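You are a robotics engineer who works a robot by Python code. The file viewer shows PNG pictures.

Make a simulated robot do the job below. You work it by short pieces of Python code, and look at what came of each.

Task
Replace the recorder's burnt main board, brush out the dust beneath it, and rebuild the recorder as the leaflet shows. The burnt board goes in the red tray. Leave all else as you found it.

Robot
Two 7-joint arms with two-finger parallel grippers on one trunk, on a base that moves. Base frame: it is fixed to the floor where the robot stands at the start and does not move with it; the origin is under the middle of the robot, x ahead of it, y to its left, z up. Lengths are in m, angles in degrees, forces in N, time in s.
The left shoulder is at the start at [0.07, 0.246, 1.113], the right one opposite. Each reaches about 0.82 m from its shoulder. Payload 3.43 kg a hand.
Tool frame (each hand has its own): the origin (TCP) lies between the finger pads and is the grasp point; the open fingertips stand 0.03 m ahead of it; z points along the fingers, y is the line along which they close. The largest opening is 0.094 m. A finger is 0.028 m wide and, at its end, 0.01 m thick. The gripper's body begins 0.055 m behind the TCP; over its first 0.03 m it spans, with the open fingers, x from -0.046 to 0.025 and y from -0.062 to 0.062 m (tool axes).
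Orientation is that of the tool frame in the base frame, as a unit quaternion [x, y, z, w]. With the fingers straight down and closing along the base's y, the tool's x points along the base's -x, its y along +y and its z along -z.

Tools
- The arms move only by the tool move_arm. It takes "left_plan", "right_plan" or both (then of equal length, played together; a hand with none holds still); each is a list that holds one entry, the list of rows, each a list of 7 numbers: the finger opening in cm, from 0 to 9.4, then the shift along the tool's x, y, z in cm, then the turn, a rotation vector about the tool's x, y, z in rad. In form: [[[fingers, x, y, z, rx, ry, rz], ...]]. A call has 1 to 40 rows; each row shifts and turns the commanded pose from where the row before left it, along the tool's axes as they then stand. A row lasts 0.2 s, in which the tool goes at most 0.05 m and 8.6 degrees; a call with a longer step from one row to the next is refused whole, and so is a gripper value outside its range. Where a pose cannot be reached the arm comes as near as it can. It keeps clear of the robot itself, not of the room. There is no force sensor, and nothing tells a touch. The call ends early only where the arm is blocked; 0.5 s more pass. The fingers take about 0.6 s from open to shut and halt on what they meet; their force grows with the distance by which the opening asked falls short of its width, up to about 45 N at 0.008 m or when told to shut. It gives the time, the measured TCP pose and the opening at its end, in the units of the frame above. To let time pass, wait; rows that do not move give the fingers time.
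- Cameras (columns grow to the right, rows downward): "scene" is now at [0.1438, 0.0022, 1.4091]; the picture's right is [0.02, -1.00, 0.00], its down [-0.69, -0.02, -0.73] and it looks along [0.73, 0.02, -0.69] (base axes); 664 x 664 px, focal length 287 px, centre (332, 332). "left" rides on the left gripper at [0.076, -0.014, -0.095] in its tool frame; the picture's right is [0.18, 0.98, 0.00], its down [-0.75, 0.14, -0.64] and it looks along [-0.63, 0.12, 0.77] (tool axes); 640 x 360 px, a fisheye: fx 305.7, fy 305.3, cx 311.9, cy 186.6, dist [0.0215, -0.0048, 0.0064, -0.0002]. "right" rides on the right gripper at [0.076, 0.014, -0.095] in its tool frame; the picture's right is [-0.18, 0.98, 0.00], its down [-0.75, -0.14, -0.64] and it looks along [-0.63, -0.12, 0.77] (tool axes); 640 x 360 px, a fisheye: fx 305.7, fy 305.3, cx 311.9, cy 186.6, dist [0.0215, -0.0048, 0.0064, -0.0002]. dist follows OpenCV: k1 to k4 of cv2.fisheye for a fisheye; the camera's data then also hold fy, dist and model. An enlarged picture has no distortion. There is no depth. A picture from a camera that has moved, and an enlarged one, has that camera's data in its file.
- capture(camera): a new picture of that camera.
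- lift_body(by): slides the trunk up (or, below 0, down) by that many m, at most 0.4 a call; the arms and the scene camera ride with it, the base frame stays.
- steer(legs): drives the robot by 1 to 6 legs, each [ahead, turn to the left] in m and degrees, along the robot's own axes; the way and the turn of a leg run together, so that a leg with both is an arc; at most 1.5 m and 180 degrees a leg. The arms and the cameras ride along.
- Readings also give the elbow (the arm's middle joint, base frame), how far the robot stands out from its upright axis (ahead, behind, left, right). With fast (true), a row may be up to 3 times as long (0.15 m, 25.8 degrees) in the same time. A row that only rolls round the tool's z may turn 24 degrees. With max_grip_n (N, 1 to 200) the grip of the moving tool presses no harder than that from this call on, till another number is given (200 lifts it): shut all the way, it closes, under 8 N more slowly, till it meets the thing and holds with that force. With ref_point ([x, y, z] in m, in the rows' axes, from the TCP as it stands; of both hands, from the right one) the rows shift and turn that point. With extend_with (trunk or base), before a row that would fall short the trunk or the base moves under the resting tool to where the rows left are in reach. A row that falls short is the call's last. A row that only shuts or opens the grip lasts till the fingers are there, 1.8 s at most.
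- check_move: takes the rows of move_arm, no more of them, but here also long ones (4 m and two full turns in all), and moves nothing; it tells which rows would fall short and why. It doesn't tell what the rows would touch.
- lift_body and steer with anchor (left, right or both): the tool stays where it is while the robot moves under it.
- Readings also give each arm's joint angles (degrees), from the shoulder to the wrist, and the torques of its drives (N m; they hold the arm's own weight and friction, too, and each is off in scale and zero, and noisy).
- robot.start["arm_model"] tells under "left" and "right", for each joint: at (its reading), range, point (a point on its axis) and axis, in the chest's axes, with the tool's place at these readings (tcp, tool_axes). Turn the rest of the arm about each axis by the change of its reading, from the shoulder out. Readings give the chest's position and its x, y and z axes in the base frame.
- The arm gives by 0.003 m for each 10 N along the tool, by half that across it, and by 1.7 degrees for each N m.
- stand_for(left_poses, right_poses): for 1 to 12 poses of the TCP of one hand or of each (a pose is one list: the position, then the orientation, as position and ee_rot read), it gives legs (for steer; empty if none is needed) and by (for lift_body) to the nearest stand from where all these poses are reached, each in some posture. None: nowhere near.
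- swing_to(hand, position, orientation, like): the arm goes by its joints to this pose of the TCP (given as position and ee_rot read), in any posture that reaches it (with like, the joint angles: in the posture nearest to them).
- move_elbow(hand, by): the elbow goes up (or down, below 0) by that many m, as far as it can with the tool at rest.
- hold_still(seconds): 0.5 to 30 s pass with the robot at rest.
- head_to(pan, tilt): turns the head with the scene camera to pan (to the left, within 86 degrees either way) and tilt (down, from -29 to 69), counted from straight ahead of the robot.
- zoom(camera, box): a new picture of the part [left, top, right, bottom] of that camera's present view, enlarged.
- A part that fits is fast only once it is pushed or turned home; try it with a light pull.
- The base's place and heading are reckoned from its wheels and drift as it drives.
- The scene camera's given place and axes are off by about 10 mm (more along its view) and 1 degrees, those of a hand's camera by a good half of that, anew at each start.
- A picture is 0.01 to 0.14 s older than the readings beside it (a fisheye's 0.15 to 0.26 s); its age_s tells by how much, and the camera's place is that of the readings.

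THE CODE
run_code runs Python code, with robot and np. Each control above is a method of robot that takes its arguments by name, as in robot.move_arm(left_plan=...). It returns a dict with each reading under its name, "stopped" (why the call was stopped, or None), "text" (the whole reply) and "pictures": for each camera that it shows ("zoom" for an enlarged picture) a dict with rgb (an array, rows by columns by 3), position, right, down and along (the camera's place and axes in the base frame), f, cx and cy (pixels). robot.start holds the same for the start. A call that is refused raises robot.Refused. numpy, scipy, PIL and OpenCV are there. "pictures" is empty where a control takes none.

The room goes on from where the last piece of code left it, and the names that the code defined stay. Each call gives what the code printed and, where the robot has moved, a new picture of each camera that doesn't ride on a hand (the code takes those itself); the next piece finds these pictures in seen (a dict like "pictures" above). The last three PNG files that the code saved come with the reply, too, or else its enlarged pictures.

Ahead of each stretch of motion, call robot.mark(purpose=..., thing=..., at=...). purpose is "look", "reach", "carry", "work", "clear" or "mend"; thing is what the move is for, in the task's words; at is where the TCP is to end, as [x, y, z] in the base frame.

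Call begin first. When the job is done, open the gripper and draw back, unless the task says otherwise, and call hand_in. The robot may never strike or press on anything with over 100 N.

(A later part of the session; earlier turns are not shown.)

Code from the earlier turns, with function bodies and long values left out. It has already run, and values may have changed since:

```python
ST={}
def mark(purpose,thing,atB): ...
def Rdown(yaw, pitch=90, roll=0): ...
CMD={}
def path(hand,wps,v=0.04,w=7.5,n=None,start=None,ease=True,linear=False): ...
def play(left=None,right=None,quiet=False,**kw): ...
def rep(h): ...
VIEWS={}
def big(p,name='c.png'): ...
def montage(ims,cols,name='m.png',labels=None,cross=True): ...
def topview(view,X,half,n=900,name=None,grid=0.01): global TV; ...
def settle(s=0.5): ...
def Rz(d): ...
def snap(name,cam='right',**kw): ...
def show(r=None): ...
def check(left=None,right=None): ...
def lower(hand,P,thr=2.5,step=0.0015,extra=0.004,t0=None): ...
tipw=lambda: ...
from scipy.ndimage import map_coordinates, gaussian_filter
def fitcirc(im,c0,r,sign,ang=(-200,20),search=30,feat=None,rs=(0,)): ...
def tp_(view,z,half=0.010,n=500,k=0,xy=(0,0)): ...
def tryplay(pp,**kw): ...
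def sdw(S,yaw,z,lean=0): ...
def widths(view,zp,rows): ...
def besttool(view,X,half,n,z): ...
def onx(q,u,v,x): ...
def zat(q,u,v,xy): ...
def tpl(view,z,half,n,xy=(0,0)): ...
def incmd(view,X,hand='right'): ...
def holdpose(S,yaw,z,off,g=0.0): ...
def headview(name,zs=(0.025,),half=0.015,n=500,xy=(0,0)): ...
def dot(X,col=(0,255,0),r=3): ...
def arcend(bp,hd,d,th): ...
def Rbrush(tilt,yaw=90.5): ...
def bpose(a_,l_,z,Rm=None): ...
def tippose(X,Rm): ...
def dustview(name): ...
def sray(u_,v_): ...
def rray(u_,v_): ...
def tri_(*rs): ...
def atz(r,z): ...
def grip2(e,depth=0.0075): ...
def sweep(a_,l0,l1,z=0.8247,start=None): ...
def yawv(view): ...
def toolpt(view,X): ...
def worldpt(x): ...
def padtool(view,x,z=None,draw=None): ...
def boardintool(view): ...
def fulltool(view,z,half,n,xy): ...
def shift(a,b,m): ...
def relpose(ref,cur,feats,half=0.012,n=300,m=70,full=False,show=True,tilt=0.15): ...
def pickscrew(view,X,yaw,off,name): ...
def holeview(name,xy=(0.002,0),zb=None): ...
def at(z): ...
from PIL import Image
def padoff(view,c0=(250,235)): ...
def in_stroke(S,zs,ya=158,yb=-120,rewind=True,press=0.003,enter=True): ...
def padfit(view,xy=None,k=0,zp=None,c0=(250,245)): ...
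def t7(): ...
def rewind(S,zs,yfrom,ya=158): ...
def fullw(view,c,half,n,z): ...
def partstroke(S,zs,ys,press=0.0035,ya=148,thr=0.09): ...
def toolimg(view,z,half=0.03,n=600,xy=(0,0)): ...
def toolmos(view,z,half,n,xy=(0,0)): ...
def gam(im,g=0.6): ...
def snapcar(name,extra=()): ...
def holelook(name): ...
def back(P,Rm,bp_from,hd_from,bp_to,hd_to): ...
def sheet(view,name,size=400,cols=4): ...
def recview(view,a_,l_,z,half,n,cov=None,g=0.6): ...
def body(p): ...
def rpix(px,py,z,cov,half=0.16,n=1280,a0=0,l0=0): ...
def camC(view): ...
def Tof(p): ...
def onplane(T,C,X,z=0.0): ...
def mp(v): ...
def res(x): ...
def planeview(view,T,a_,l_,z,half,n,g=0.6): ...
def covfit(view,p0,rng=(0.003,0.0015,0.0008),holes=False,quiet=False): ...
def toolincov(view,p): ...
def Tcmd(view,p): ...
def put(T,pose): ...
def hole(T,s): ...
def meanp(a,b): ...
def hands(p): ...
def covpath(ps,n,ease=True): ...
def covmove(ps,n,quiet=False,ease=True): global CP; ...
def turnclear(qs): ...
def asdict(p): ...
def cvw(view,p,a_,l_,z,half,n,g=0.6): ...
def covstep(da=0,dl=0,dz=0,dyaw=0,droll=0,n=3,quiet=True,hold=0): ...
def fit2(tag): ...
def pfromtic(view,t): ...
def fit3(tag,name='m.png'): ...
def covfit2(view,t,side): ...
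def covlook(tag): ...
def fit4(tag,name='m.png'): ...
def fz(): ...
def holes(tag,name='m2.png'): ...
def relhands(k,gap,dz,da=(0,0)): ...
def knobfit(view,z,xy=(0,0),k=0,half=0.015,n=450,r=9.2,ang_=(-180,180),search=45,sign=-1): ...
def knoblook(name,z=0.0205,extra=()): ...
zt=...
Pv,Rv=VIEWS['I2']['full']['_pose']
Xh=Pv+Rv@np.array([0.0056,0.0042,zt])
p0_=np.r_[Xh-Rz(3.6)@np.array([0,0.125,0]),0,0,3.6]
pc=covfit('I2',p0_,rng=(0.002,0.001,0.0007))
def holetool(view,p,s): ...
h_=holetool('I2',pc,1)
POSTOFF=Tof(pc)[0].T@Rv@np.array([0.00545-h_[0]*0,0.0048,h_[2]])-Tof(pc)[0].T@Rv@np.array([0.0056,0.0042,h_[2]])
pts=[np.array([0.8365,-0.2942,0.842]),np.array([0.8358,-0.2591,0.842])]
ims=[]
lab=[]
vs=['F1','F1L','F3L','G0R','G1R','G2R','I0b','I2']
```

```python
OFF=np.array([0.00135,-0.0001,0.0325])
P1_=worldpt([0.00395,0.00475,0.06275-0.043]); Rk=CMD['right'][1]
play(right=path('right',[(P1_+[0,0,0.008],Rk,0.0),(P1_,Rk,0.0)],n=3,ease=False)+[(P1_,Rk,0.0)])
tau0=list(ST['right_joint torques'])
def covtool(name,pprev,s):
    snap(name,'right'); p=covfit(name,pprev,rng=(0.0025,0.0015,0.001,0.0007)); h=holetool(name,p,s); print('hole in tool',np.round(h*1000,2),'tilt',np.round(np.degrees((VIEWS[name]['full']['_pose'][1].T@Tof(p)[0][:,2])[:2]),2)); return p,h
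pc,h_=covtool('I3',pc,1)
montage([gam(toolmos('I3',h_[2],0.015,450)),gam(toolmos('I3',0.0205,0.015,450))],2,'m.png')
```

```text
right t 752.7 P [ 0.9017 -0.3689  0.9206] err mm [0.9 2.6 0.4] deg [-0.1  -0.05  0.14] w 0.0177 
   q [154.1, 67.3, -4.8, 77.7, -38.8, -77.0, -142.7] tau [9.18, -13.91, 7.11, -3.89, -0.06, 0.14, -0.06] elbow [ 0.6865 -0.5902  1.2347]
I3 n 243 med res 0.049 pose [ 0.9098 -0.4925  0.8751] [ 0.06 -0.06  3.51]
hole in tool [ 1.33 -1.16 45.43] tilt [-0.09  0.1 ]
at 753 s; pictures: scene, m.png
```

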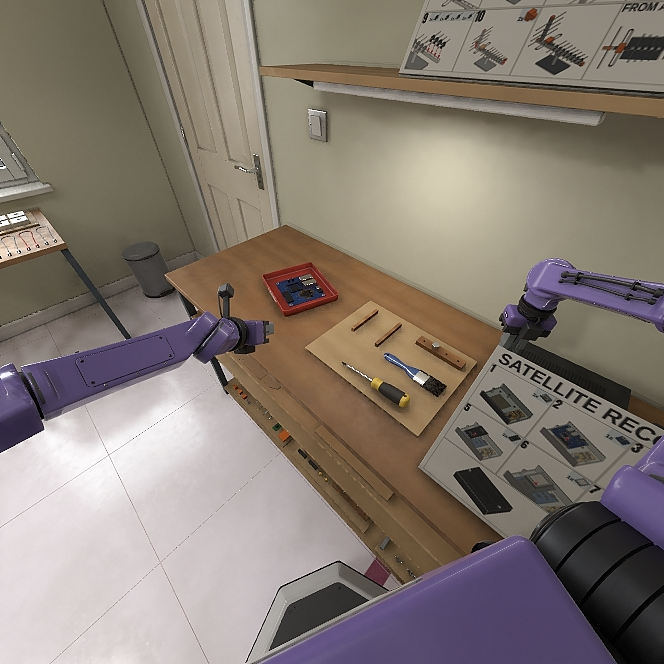

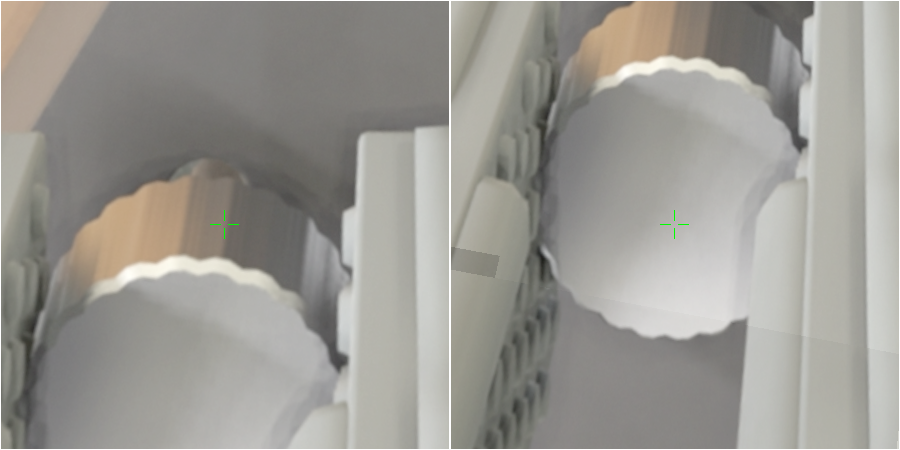

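```python
P2_=worldpt([-0.0001,-0.0006,0.002]); play(right=[(P2_,Rk,0.0)],quiet=True)
P3_=P2_.copy(); P3_[2]-=0.0055
f=lower('right',P3_,thr=2.5,step=0.0013,extra=0.0053,t0=tau0)
pc,h_=covtool('I4',pc,1)
x,o=knobfit('I4',0.0205,k=int(np.argmax([(tp_('I4',0.0205,0.015,50,k).sum(-1)>0).mean() for k in range(21)])),ang_=(-200,20),search=36)
montage([gam(toolmos('I4',h_[2],0.015,450)),o],2,'m.png')
```

```text
z cmd 0.9128 read 0.9127 F [-0.7  1.2 -1.2]
z cmd 0.9114 read 0.9127 F [-3.   1.2 -2. ]
z cmd 0.9102 read 0.9127 F [-3.3  2.7 -6. ]
I4 n 229 med res 0.047 pose [ 0.9088 -0.4923  0.8766] [ 0.13 -0.08  3.68]
hole in tool [ 1.37 -0.75 35.93] tilt [0.03 0.2 ]
I4 circle at [ 2.37 -0.4  20.5 ] r 8.9 score 14.5
at 755 s; pictures: scene, m.png
```

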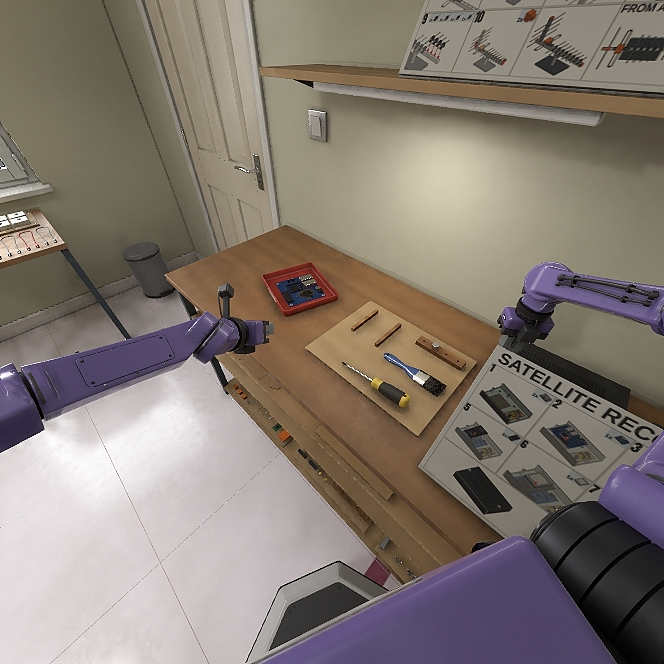

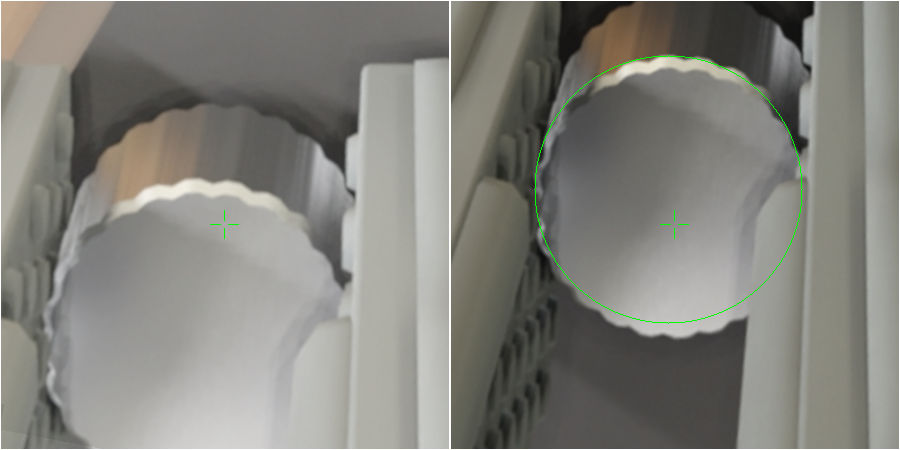

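```python
SL2=worldpt(OFF)[:2].copy(); zk=CMD['right'][0][2]+0.0008
def kturn(S,y0,y1,z0,z1,off,g=0.0,step=22,ramp=True):
    a_=abs(y1-y0); n=max(1,int(np.ceil(a_/step+(1 if ramp and a_>step*2 else 0)))); wt=np.ones(n)
    if ramp and n>=4: wt[0]=wt[-1]=0.5
    return [holdpose(S,y0+(y1-y0)*s,z0+(z1-z0)*s,off,g) for s in np.cumsum(wt)/wt.sum()]
O0=np.zeros(3)
mark('work','thumb screw',CMD['right'][0])
pp=kturn(SL2,215,-145,zk,zk-0.0007,OFF)
if check(right=pp):
    play(right=pp,quiet=True); print(t7(),ST['right_joint torques'])
    z1=zk+0.0012
    pp=[holdpose(SL2,-145,zk+0.0003,OFF,2.7),holdpose(SL2,-145,z1,OFF*0.5,2.7)]+kturn(SL2,-145,220,z1,z1,O0,2.7,step=23.6)
    tryplay(pp)
    pc,h_=covtool('I5',pc,1)
    montage([gam(toolmos('I5',h_[2]-0.0147,0.015,450)),gam(toolmos('I5',h_[2]-0.0125,0.015,450))],2,'m.png')
```

```text
every row is in reach
(0.04, -0.22, np.float64(1.7)) [12.01, -6.74, -3.52, -4.3, 0.3, -0.07, 0.04]
right t 763.4 P [ 0.9012 -0.3693  0.9122] err mm [-0.2  0.8  0. ] deg [0.1  0.06 0.01] w 0.0272 
   q [152.4, 68.2, -3.1, 77.3, -39.8, -76.8, -147.7] tau [9.72, -13.93, 6.96, -3.61, 0.04, 0.05, -0.05] elbow [ 0.6865 -0.5921  1.2308]
I5 n 211 med res 0.048 pose [ 0.912  -0.4923  0.877 ] [0.18 0.02 5.08]
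hole in tool [ 0.54 -0.87 35.57] tilt [-0.13  0.06]
at 763 s; pictures: scene, m.png
```

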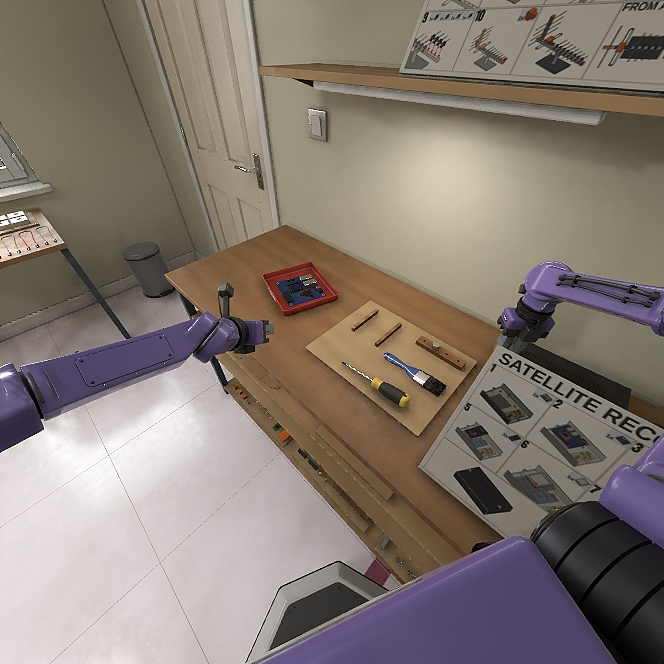

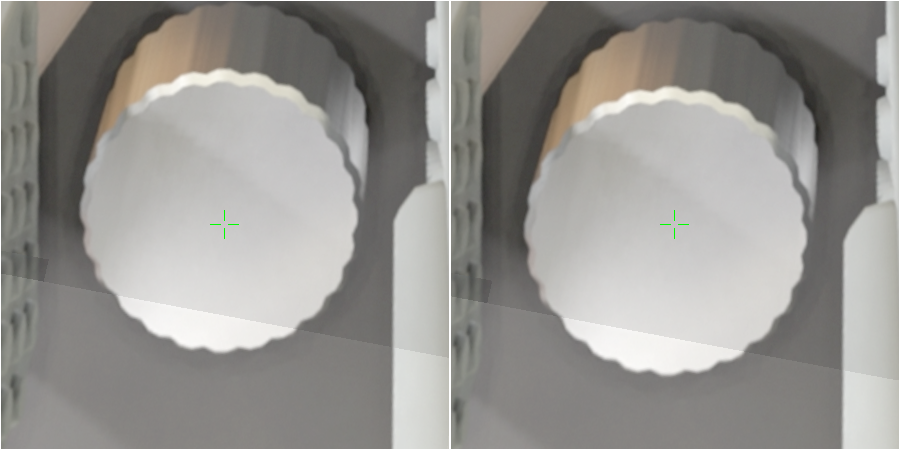

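```python
pc,h_=covtool('I6',np.r_[0.9097,-0.4925,0.877,0,0,3.6] if False else pc,1)
print(ST['t'],yawv('I5'),yawv('I6'))
ims=[]
for v,X in (('I2',None),('I6',None)):
    ims+=[topview(v,(0.8305,-0.292,0.842),0.015,300,grid=None),topview(v,(0.8297,-0.257,0.842),0.015,300,grid=None),topview(v,(0.828,-0.2215,0.8545),0.015,300,grid=None)]
montage(ims,3,'m.png')
```

```text
I6 n 211 med res 0.046 pose [ 0.912  -0.4923  0.877 ] [0.18 0.02 5.08]
hole in tool [ 0.53 -0.87 35.57] tilt [-0.13  0.07]
763.4 -140.01544666820402 -140.01544666820402
at 763 s; pictures: m.png
```

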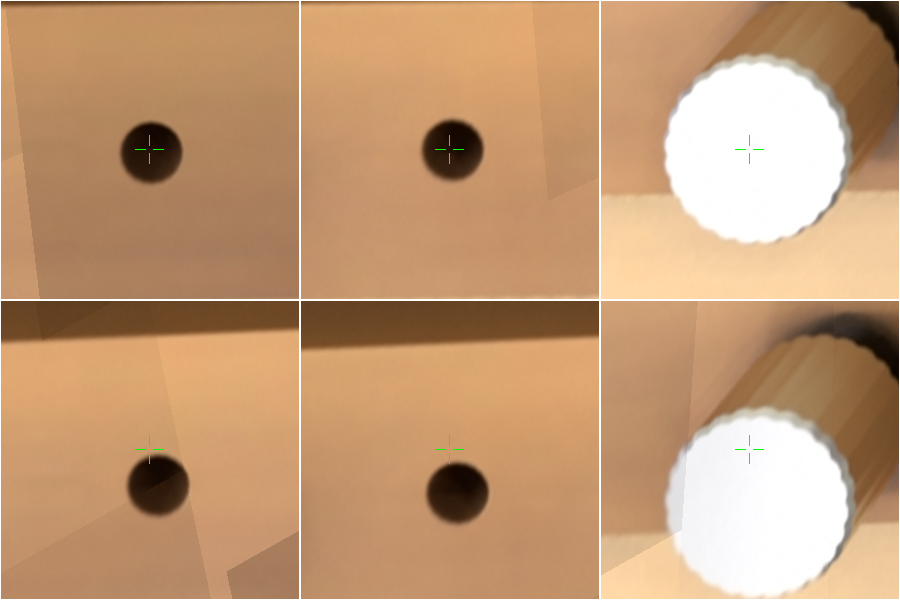

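```python
def knobtop(view,h):
    """height of the knob's top over the cover, from its centre's parallax (axis taken from the hole)"""
    zc=h[2]-0.0135; im=toolmos(view,zc,0.015,450); g=im.astype(float).mean(2)
    return im,zc
def regrip(view,h,hk,postoff):
    ax=np.array([h[0]+postoff[0],h[1]+postoff[1],0]); S=worldpt(ax)[:2]; z=CMD['right'][0][2]-(h[2]-hk-0.0205)
    return S,z
PO=(-0.0001,0.0005)
hk=0.0146; outs=[]
for k in (2,3):
    S,z=regrip(None,h_,hk,PO); print('S',S,'z',round(z,4))
    pp=[holdpose(S,220,z,O0,2.2),holdpose(S,220,z,O0,0.0)]+kturn(S,220,-145,z-0.0006,z-0.0015,O0)
    play(right=pp,quiet=True); print(t7(),ST['right_joint torques'],ST['right_width'])
    if t7()[0]>0.12: break
    z1=z-0.0004
    play(right=[holdpose(S,-145,z-0.001,O0,2.7),holdpose(S,-145,z1,O0,2.7)]+kturn(S,-145,220,z1,z1,O0,2.7,step=23.6),quiet=True)
    hk-=0.0007
    pc,h_=covtool('I7%d'%k,pc,1); outs.append(gam(toolmos('I7%d'%k,h_[2]-hk,0.015,450,(h_[0]+PO[0],h_[1]+PO[1]))))
    if np.hypot(h_[0],h_[1])>0.003: break
montage(outs,2,'m.png')
```

```text
S [ 0.9015 -0.3696] z 0.9117
(0.01, 0.14, np.float64(1.8)) [11.54, -5.42, -3.25, -3.67, 0.1, -0.34, 0.01] 0.0172
I72 n 197 med res 0.053 pose [ 0.9101 -0.4927  0.8768] [-0.02  0.02  4.31]
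hole in tool [-0.86 -0.29 33.99] tilt [-0.06 -0.09]
S [ 0.9009 -0.3704] z 0.9117
(0.05, 0.45, np.float64(0.0)) [11.85, -6.4, -3.97, -3.42, -0.02, -0.1, 0.05] 0.017
I73 n 197 med res 0.05 pose [ 0.9087 -0.4933  0.8767] [0.05 0.07 3.8 ]
hole in tool [ 0.02 -0.69 33.65] tilt [0.05 0.02]
at 782 s; pictures: scene, m.png
```

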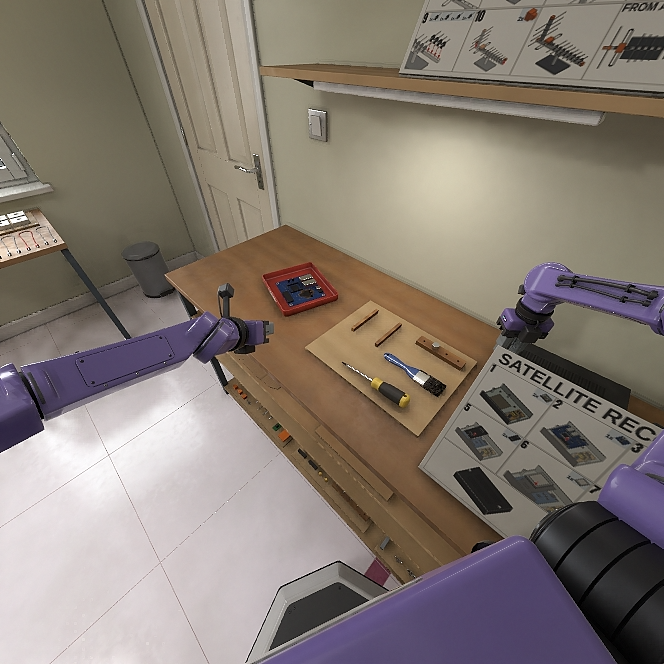

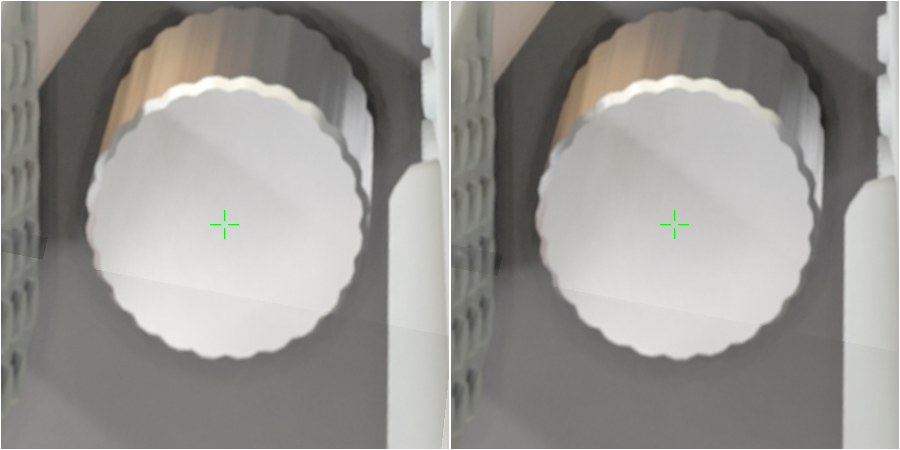

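```python
pI2=covfit('I2',p0_,rng=(0.002,0.001,0.0007))
ims=[]
for v,p in (('I2',pI2),('I73',pc)):
    for a_,l_ in ((0.0907,0.03),(0.0907,-0.05),(0.0907,-0.13),(-0.0907,0.04)):
        ims.append(planeview(v,Tof(p),a_,l_,0,0.012,360))
montage(ims,4,'m.png'); big(VIEWS['I73']['full'])
```

```text
I2 n 276 med res 0.046 pose [ 0.9097 -0.4935  0.8768] [-0.02  0.08  3.52]
at 782 s; pictures: m.png, c.png
```

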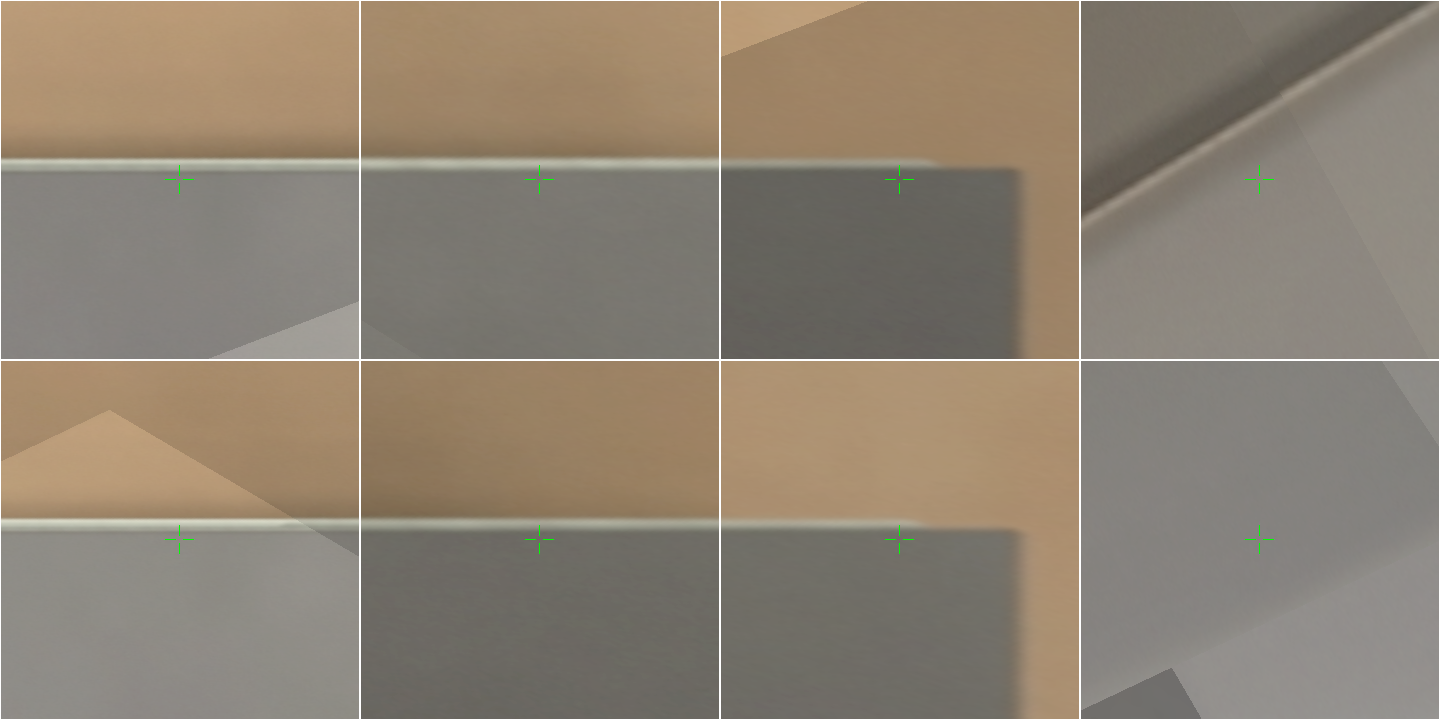

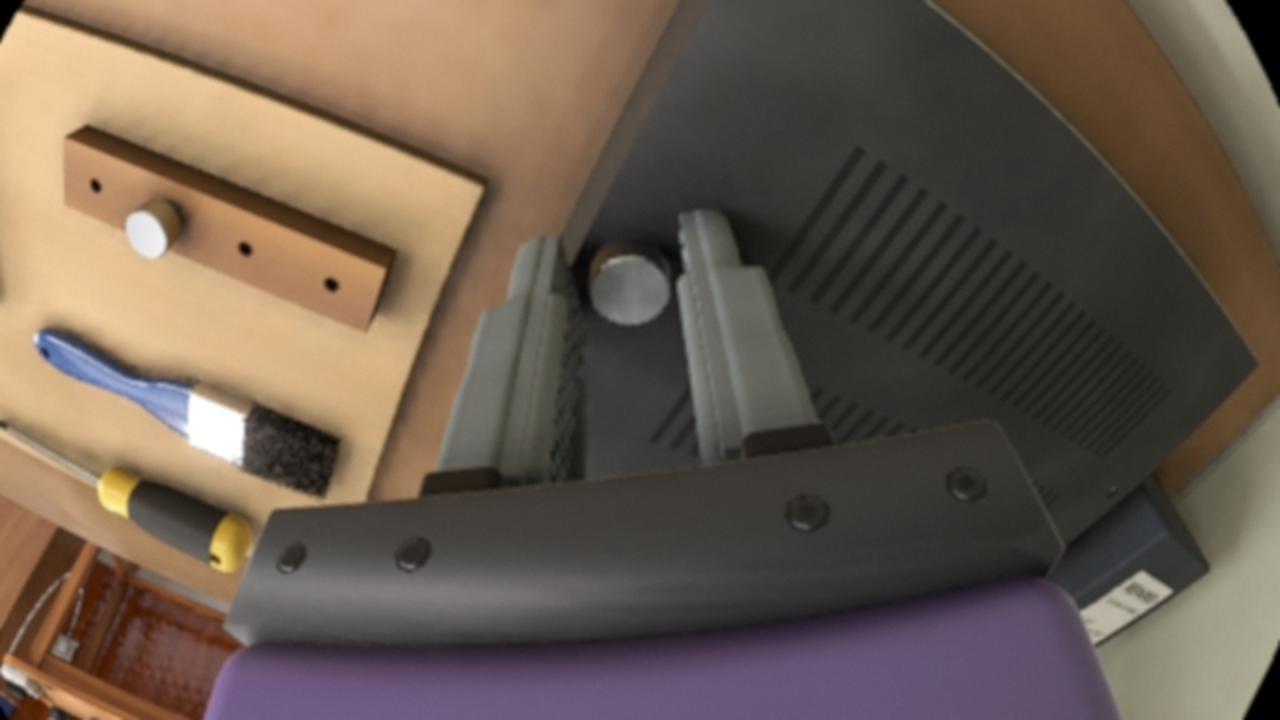

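```python
def kpart(S,z,y0,ys,thr=0.09,close=True):
    pp=[holdpose(S,y0,z,O0,2.2),holdpose(S,y0,z,O0,0.0)] if close else []; y=y0
    for y1 in ys:
        za=z-0.0006-0.0007*(y0-y)/360; zb=z-0.0006-0.0007*(y0-y1)/360
        play(right=pp+kturn(S,y,y1,za,zb,O0,step=23.6,ramp=abs(y1-y)>100),quiet=True); pp=[]; y=y1
        print(y,t7(),ST['right_joint torques'],ST['right_width'])
        if t7()[0]>thr: return y,True
    return y,False
S,z=regrip(None,h_,hk,PO); print(S,z)
y,tight=kpart(S,z,220,(43,-4,-51,-98,-145))
if not tight:
    z1=z-0.0004
    play(right=[holdpose(S,-145,z-0.001,O0,2.7),holdpose(S,-145,z1,O0,2.7)]+kturn(S,-145,130,z1,z1,O0,2.7,step=23.6),quiet=True)
    hk-=0.0007; settle(0.5)
    snap('I8','right',at=[worldpt([0.003,0,0.025])],h=45)
    x,o=knobfit('I8',0.0205,ang_=(-180,180),search=36,sign=-1)
    montage([o,gam(tp_('I8',0.033,0.015,450))],2,'m.png')
```

```text
[ 0.9007 -0.3703] 0.9113359292608522
43 (0.03, 0.34, np.float64(1.2)) [11.07, -9.88, 0.34, -3.78, 0.12, -0.64, 0.03] 0.0171
-4 (0.03, 0.41, np.float64(-0.5)) [10.96, -8.8, -1.24, -3.96, 0.02, -0.56, 0.03] 0.0171
-51 (-0.07, 0.33, np.float64(0.1)) [12.57, -7.66, -2.21, -4.09, -0.08, -0.18, -0.07] 0.0171
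-98 (0.03, 0.42, np.float64(0.1)) [12.62, -7.35, -2.89, -4.5, 0.06, -0.49, 0.03] 0.0171
-145 (0.03, 0.29, np.float64(-0.1)) [12.85, -5.71, -4.09, -3.9, -0.09, -0.3, 0.03] 0.0171
I8 circle at [ 0.3  -0.58 20.5 ] r 8.9 score 24.6
at 793 s; pictures: scene, m.png
```

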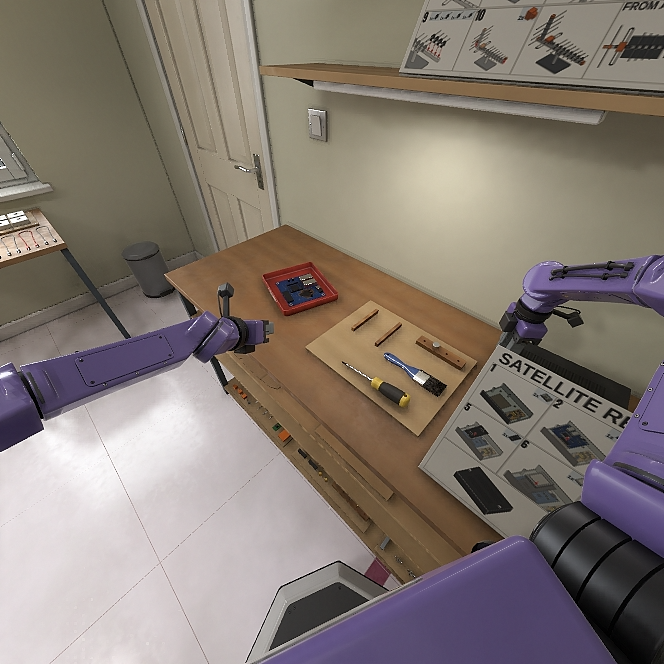

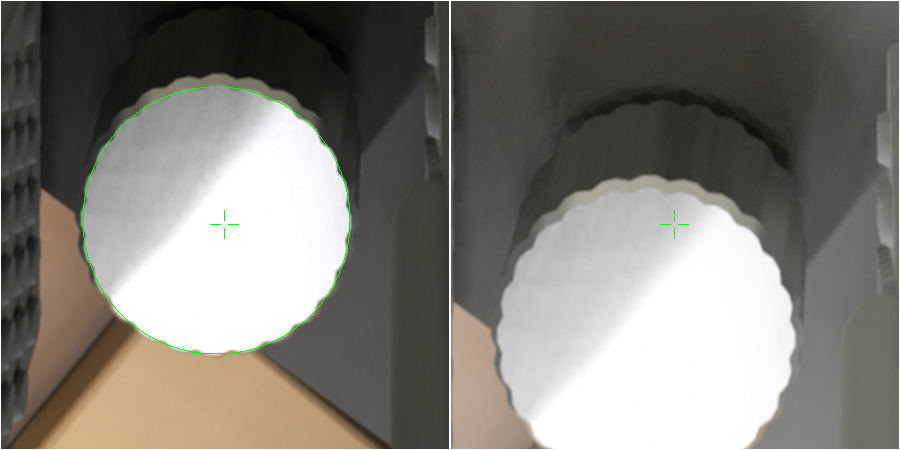

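```python
S=worldpt([0.0003,-0.0005,0])[:2]; z=CMD['right'][0][2]-0.0003
y,tight=kpart(S,z,130,(95,60,25,-10,-45,-80,-115,-145),thr=0.10)
snap('I9','right',at=[worldpt([0.003,0,0.025])],h=45); big(VIEWS['I9']['full'])
```

```text
95 (0.27, -0.25, np.float64(1.1)) [10.26, -11.7, 2.35, -6.33, 0.22, 0.1, 0.27] 0.0171
at 795 s; pictures: scene, c.png
```

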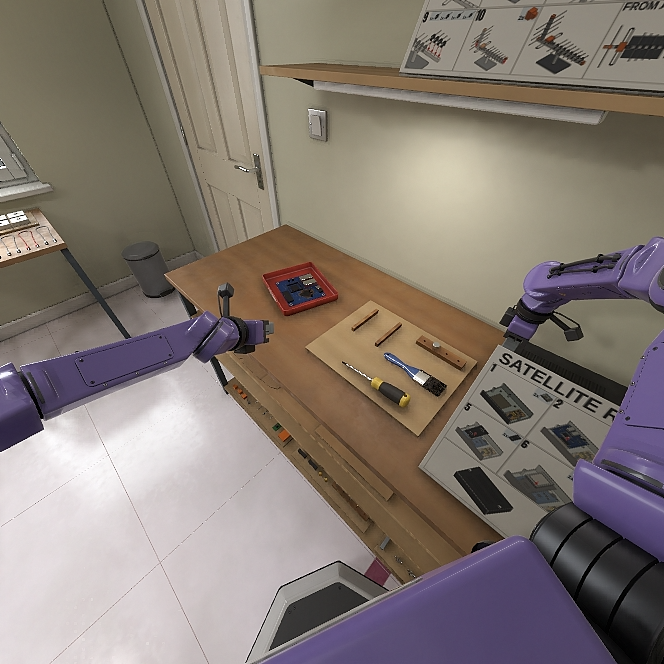

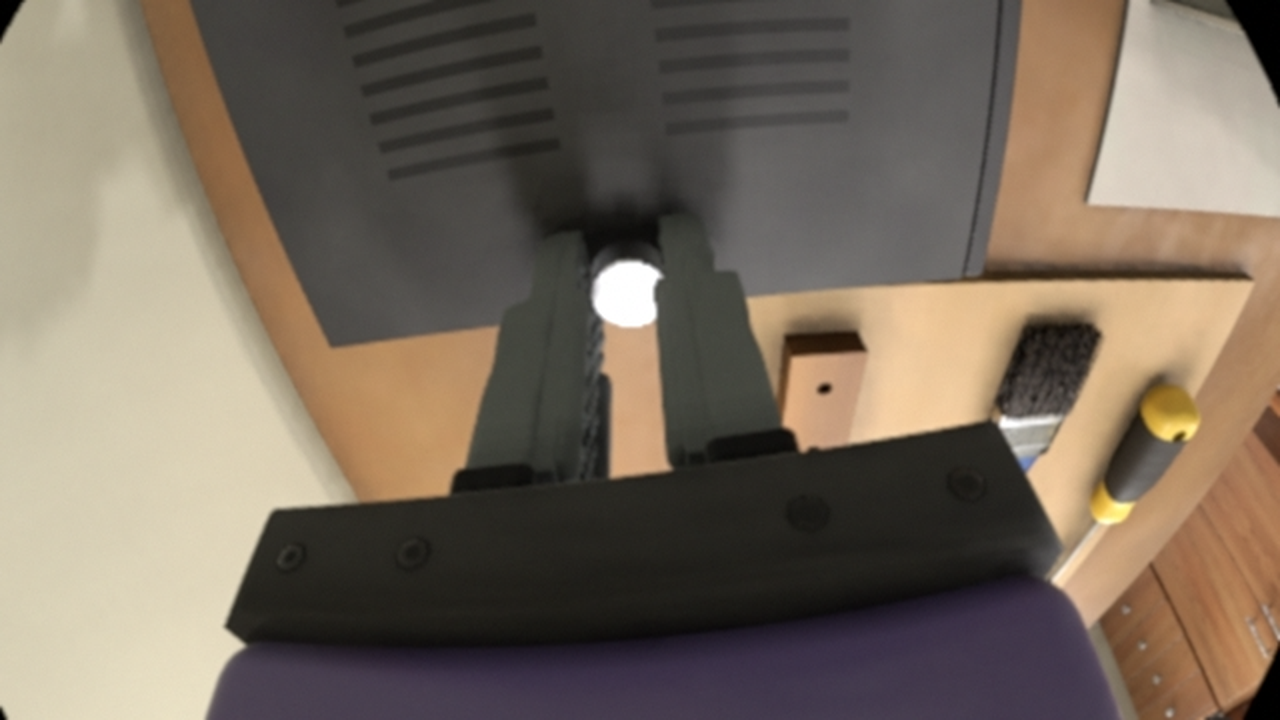

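```python
def yawcheck(name,p):
    snap(name,'right'); p=covfit(name,p,rng=(0.003,0.0015,0.001,0.0007)); return p
pq=np.r_[pc[:3],0,0,3.6]; pq=yawcheck('I10',pq)
zz=CMD['right'][0][2]
for i,y in enumerate((87,79,71)):
    play(right=[holdpose(S,y,zz,O0)]*2,quiet=True); print(y,t7(),ST['right_joint torques'],ST['right_width'])
    pq=yawcheck('I11%d'%i,pq)
    if t7()[0]>0.43 or pq[5]<2.5: break
print(y)
montage([gam(toolmos(v,0.0205,0.015,450)) for v in ['I10','I11%d'%i]],2,'m.png')
```

```text
I10 n 139 med res 0.027 pose [ 0.9048 -0.4922  0.8779] [ 0.04 -0.06  2.3 ]
87 (0.32, -0.77, np.float64(1.1)) [10.62, -11.7, 2.24, -6.39, 0.35, 0.15, 0.32] 0.0174
I110 n 136 med res 0.026 pose [ 0.907  -0.4915  0.8777] [-0.01 -0.04  3.06]
79 (0.38, -0.72, np.float64(1.1)) [10.85, -11.31, 1.48, -6.1, 0.33, 0.27, 0.38] 0.0174
I111 n 148 med res 0.019 pose [ 0.9068 -0.4926  0.8775] [-0.08 -0.14  3.08]
71 (0.42, -0.69, np.float64(1.1)) [10.84, -11.4, 1.25, -6.12, 0.41, 0.33, 0.42] 0.0174
I112 n 175 med res 0.018 pose [ 0.9064 -0.4925  0.8776] [ 0.04 -0.16  2.92]
71
at 796 s; pictures: scene, m.png
```

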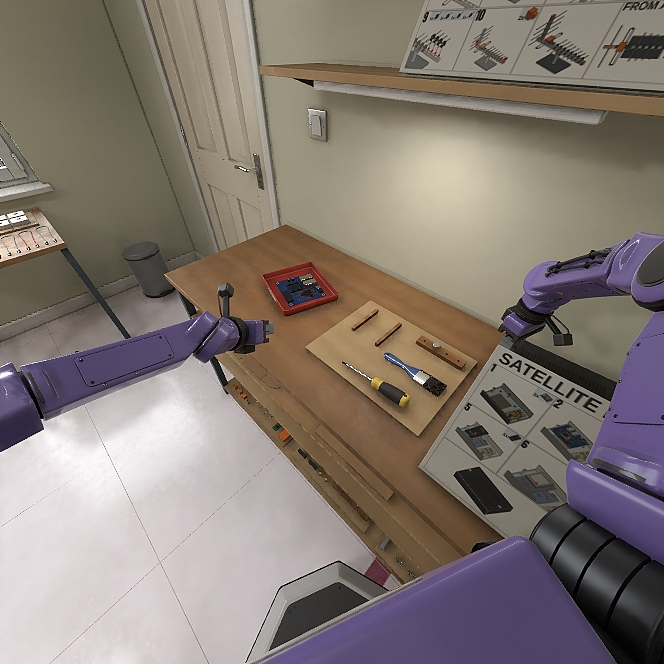

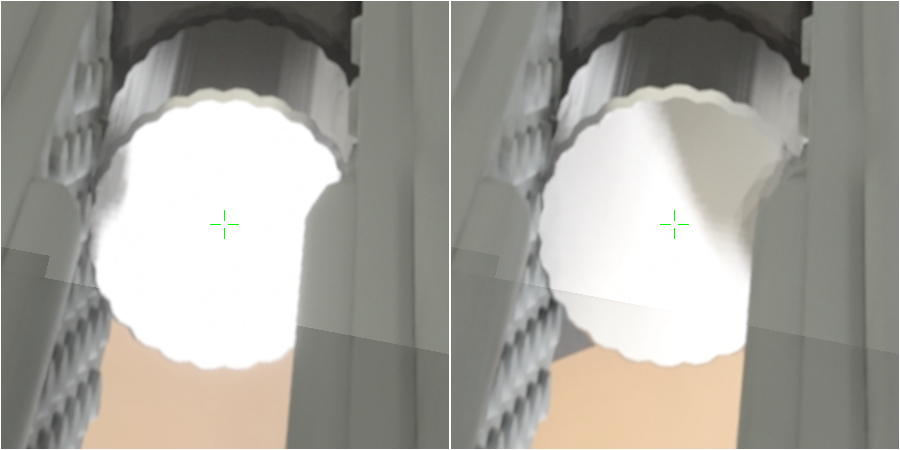

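```python
play(right=[holdpose(S,65,zz,O0),holdpose(S,60,zz,O0),holdpose(S,60,zz,O0)],quiet=True); print(t7(),ST['right_joint torques'],ST['right_width'])
pq=yawcheck('I12',pq); h_=holetool('I12',pq,1); print(np.round(h_*1000,2))
montage([gam(toolmos(v,0.0205,0.015,450)) for v in ['I112','I12']],2,'m.png')
```

```text
(0.21, -0.41, np.float64(1.1)) [11.68, -10.25, 1.04, -6.16, 0.2, 0.21, 0.21] 0.017
I12 n 224 med res 0.02 pose [ 0.908  -0.4918  0.8774] [ 0.2  -0.33  3.61]
[-0.2   0.52 33.33]
at 797 s; pictures: scene, m.png
```

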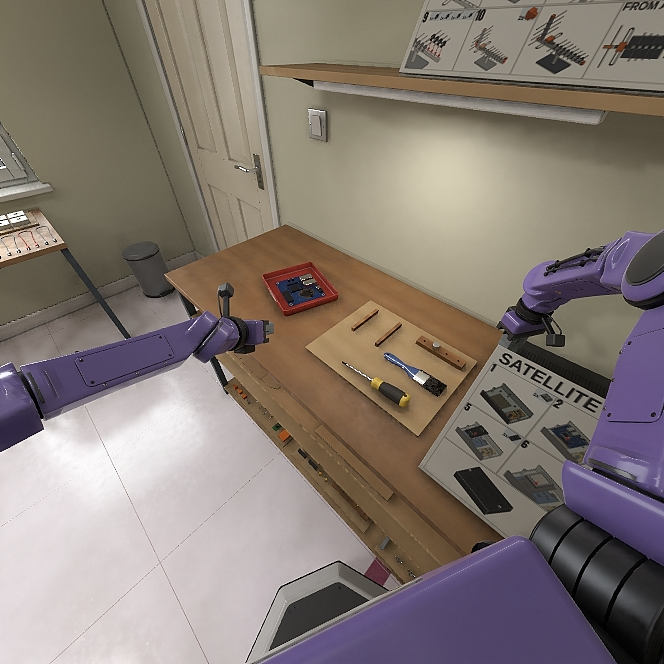

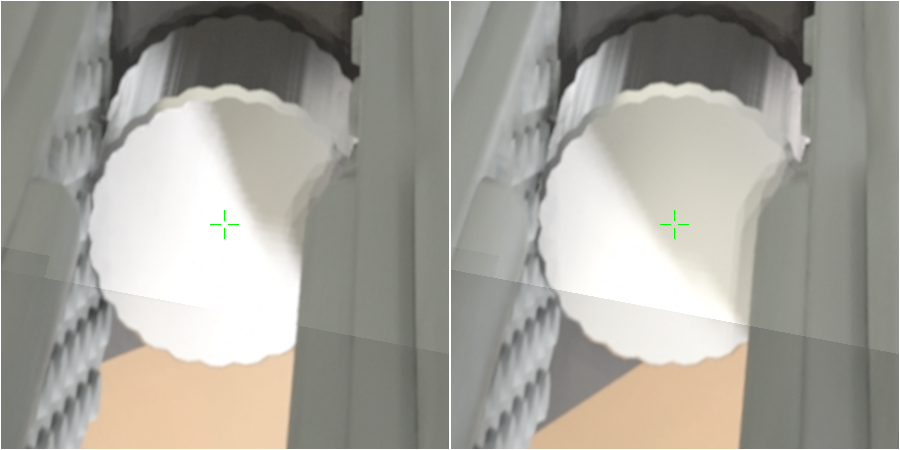

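```python
def unwrap(view):
    im=toolmos(view,0.0207,0.012,960).astype(float)
    g=im.mean(2); sc,c=fitcirc(im.astype(np.uint8),(480,500),357,-1,ang=(90,270),search=60,rs=(-8,-4,0,4,8))
    th=np.radians(np.arange(-200,20,0.25)); rr=np.arange(320,420,0.5)
    X=c[0]+rr[:,None]*np.cos(th); Y=c[1]+rr[:,None]*np.sin(th)
    return np.stack([map_coordinates(im[...,k],[Y,X],order=1) for k in range(3)],-1).astype(np.uint8)[::-1],c
vs=['I10','I110','I111','I112','I12']; ims=[]
for v in vs:
    u,c=unwrap(v); ims.append(gam(u,0.8)); print(v,np.round(c,1),round(yawv(v),2))
montage(ims,1,'m.png',labels=vs,cross=False)
def grain(view):
    im=toolmos(view,0.0205,0.007,420,(0,-0.001)).astype(float).mean(2); d=gaussian_filter(im,1.5)-gaussian_filter(im,10); return np.clip(128+d*40,0,255).astype(np.uint8)[...,None].repeat(3,2)
montage([grain(v) for v in ['I111','I112','I12']],3,'m2.png',cross=False)
```

```text
I10 [476. 510. 357.] 95.19
I110 [475.5 508.8 357. ] 87.71
I111 [475.5 506.  357. ] 79.75
I112 [475. 501. 357.] 71.73
I12 [470.2 500.2 353. ] 60.41
at 797 s; pictures: m.png, m2.png
```

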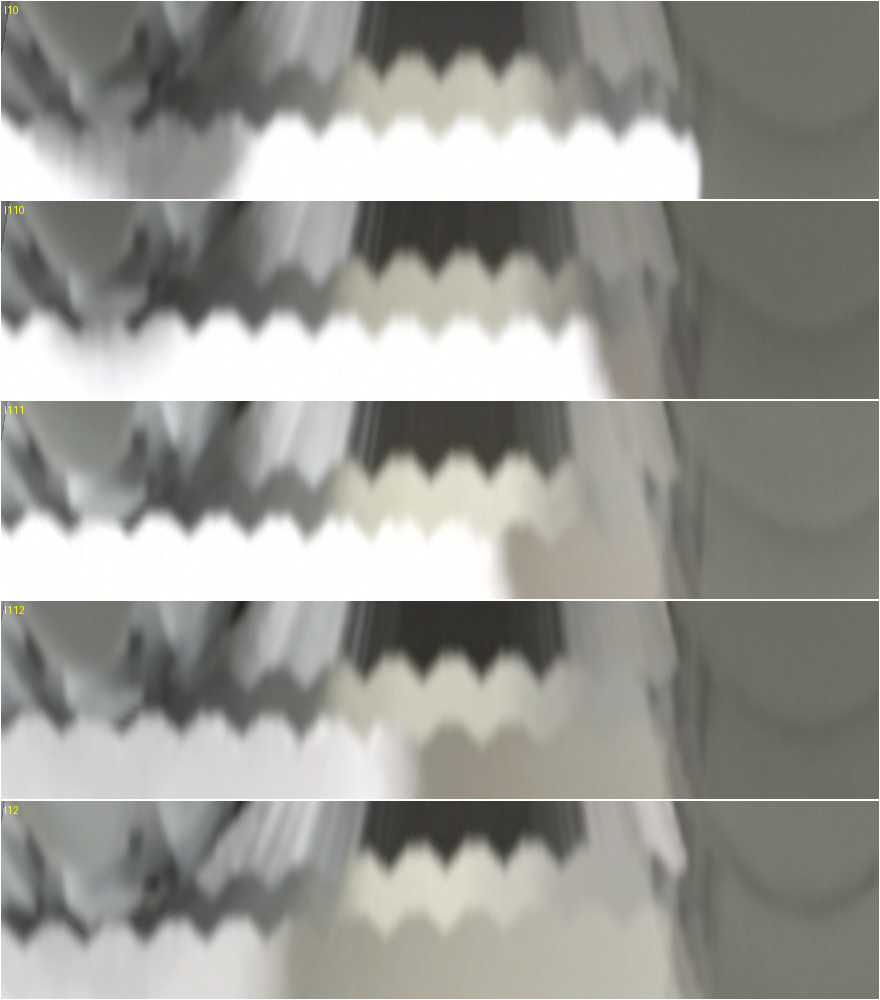

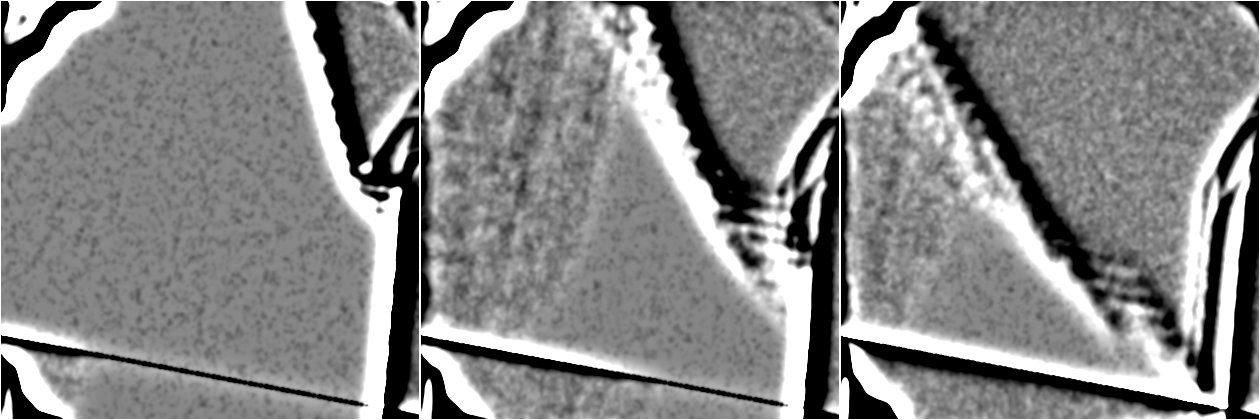

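```python
snap('s_k2','scene',at=[np.array([0.828,-0.2215,0.85]),np.array([0.9165,-0.617,0.877])],h=40)
big('s_k2') if False else None
from PIL import Image
Image.fromarray(VIEWS['s_k2']['full']['rgb']).resize((1100,1100)).save('a.png')
Image.fromarray(np.hstack([t['rgb'] for t in VIEWS['s_k2']['tiles']])).save('b.png')
rep('right');rep('left')
```

```text
right t 797.2 P [ 0.9015 -0.3674  0.9111] err mm [0.2 2.8 1.1] deg [-0.18 -0.14 -0.41] w 0.017 
   q [139.2, 39.4, -26.9, 77.3, 5.6, -57.6, -19.5] tau [11.68, -10.25, 1.04, -6.16, 0.2, 0.21, 0.21] elbow [ 0.6515 -0.4798  1.2967]
left t 797.2 P [0.4705 0.0654 0.9607] err mm [-0.8 -0.3 -1.9] deg [ 0.08 -0.04  0.04] w 0.0 
   q [98.2, 19.4, 66.8, 81.3, 63.5, 26.0, 47.1] tau [19.49, 0.62, 10.03, -0.18, -0.28, -0.55, 0.26] elbow [ 0.018  -0.0548  1.1794]
at 797 s; pictures: a.png, b.png
```

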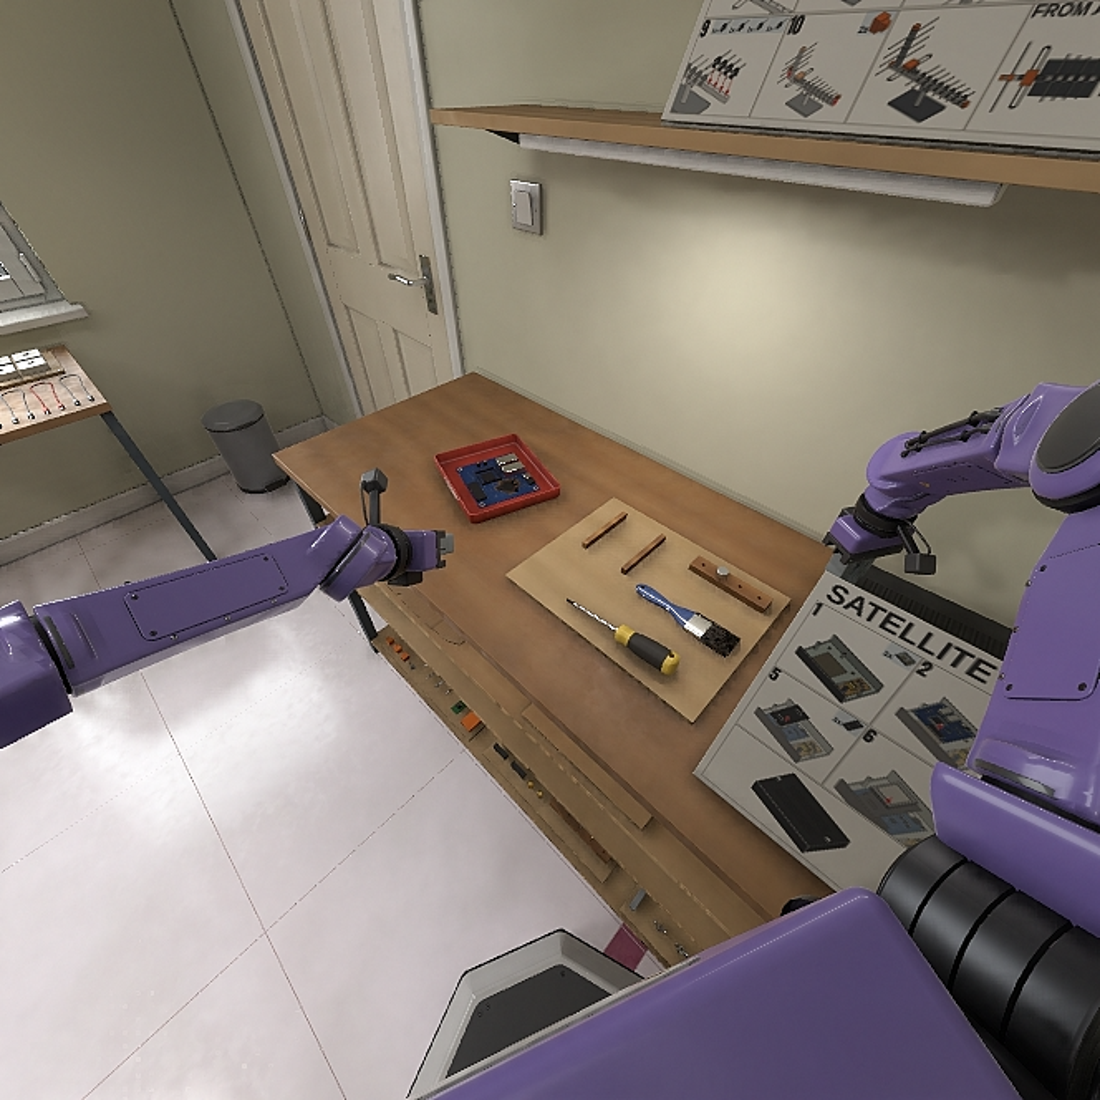

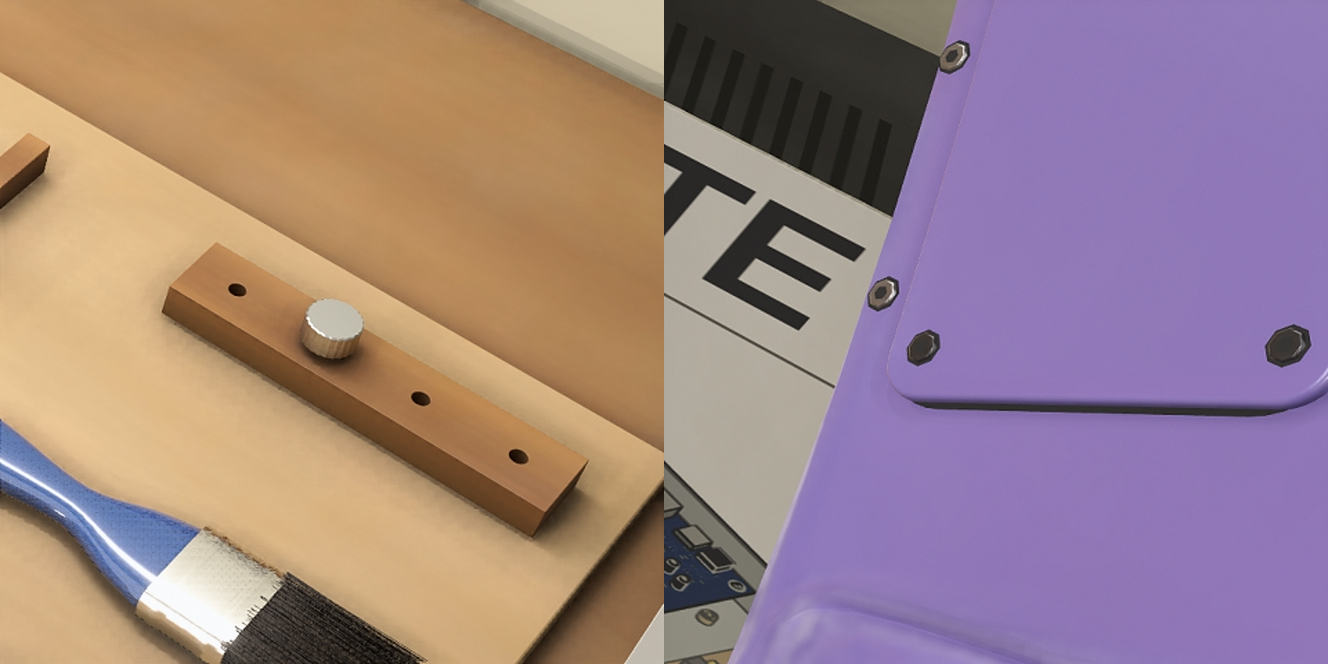

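```python
c=CMD['right']
mark('clear','left thumb screw',[c[0][0],c[0][1],0.935])
p1=[(c[0],c[1],3.2),(c[0],c[1],3.2)]
H=np.array([0.828,-0.2215,0.90])
p2=path('right',[([c[0][0],c[0][1],0.932],c[1],3.2),([0.875,-0.31,0.945],Rdown(72),3.2),([0.832,-0.23,0.925],Rdown(88),3.2),(H,Rdown(90),3.2)],v=0.03,w=7,start=p1[-1])
print(len(p2)); ok=check(right=p1+p2)
if ok:
    play(right=p1,quiet=True)
    mark('reach','second thumb screw',[0.828,-0.2215,0.875])
    play(right=p2)
    settle(0.5)
    snap('kb_h','right',at=[np.array([0.828,-0.2215,0.8545])],h=45)
    zk=0.90-0.8545
    x,o=knobfit('kb_h',zk,half=0.02,n=600,search=75)
    Image.fromarray(o).save('a.png'); big(VIEWS['kb_h']['full'],'b.png'); print(worldpt(x))
```

```text
8
every row is in reach
right t 800.2 P [ 0.8282 -0.2206  0.9003] err mm [0.2 0.9 0.3] deg [-0.11 -0.35 -0.16] w 0.0323 
   q [128.3, 29.0, -8.5, 74.2, 2.1, -58.2, -29.3] tau [15.43, -6.13, 1.49, -5.95, 0.03, 0.1, -0.03] elbow [ 0.6317 -0.4136  1.2835]
kb_h circle at [ 0.2   1.13 45.5 ] r 8.9 score 25.0
[ 0.8269 -0.2217  0.8545]
at 801 s; pictures: scene, a.png, b.png
```

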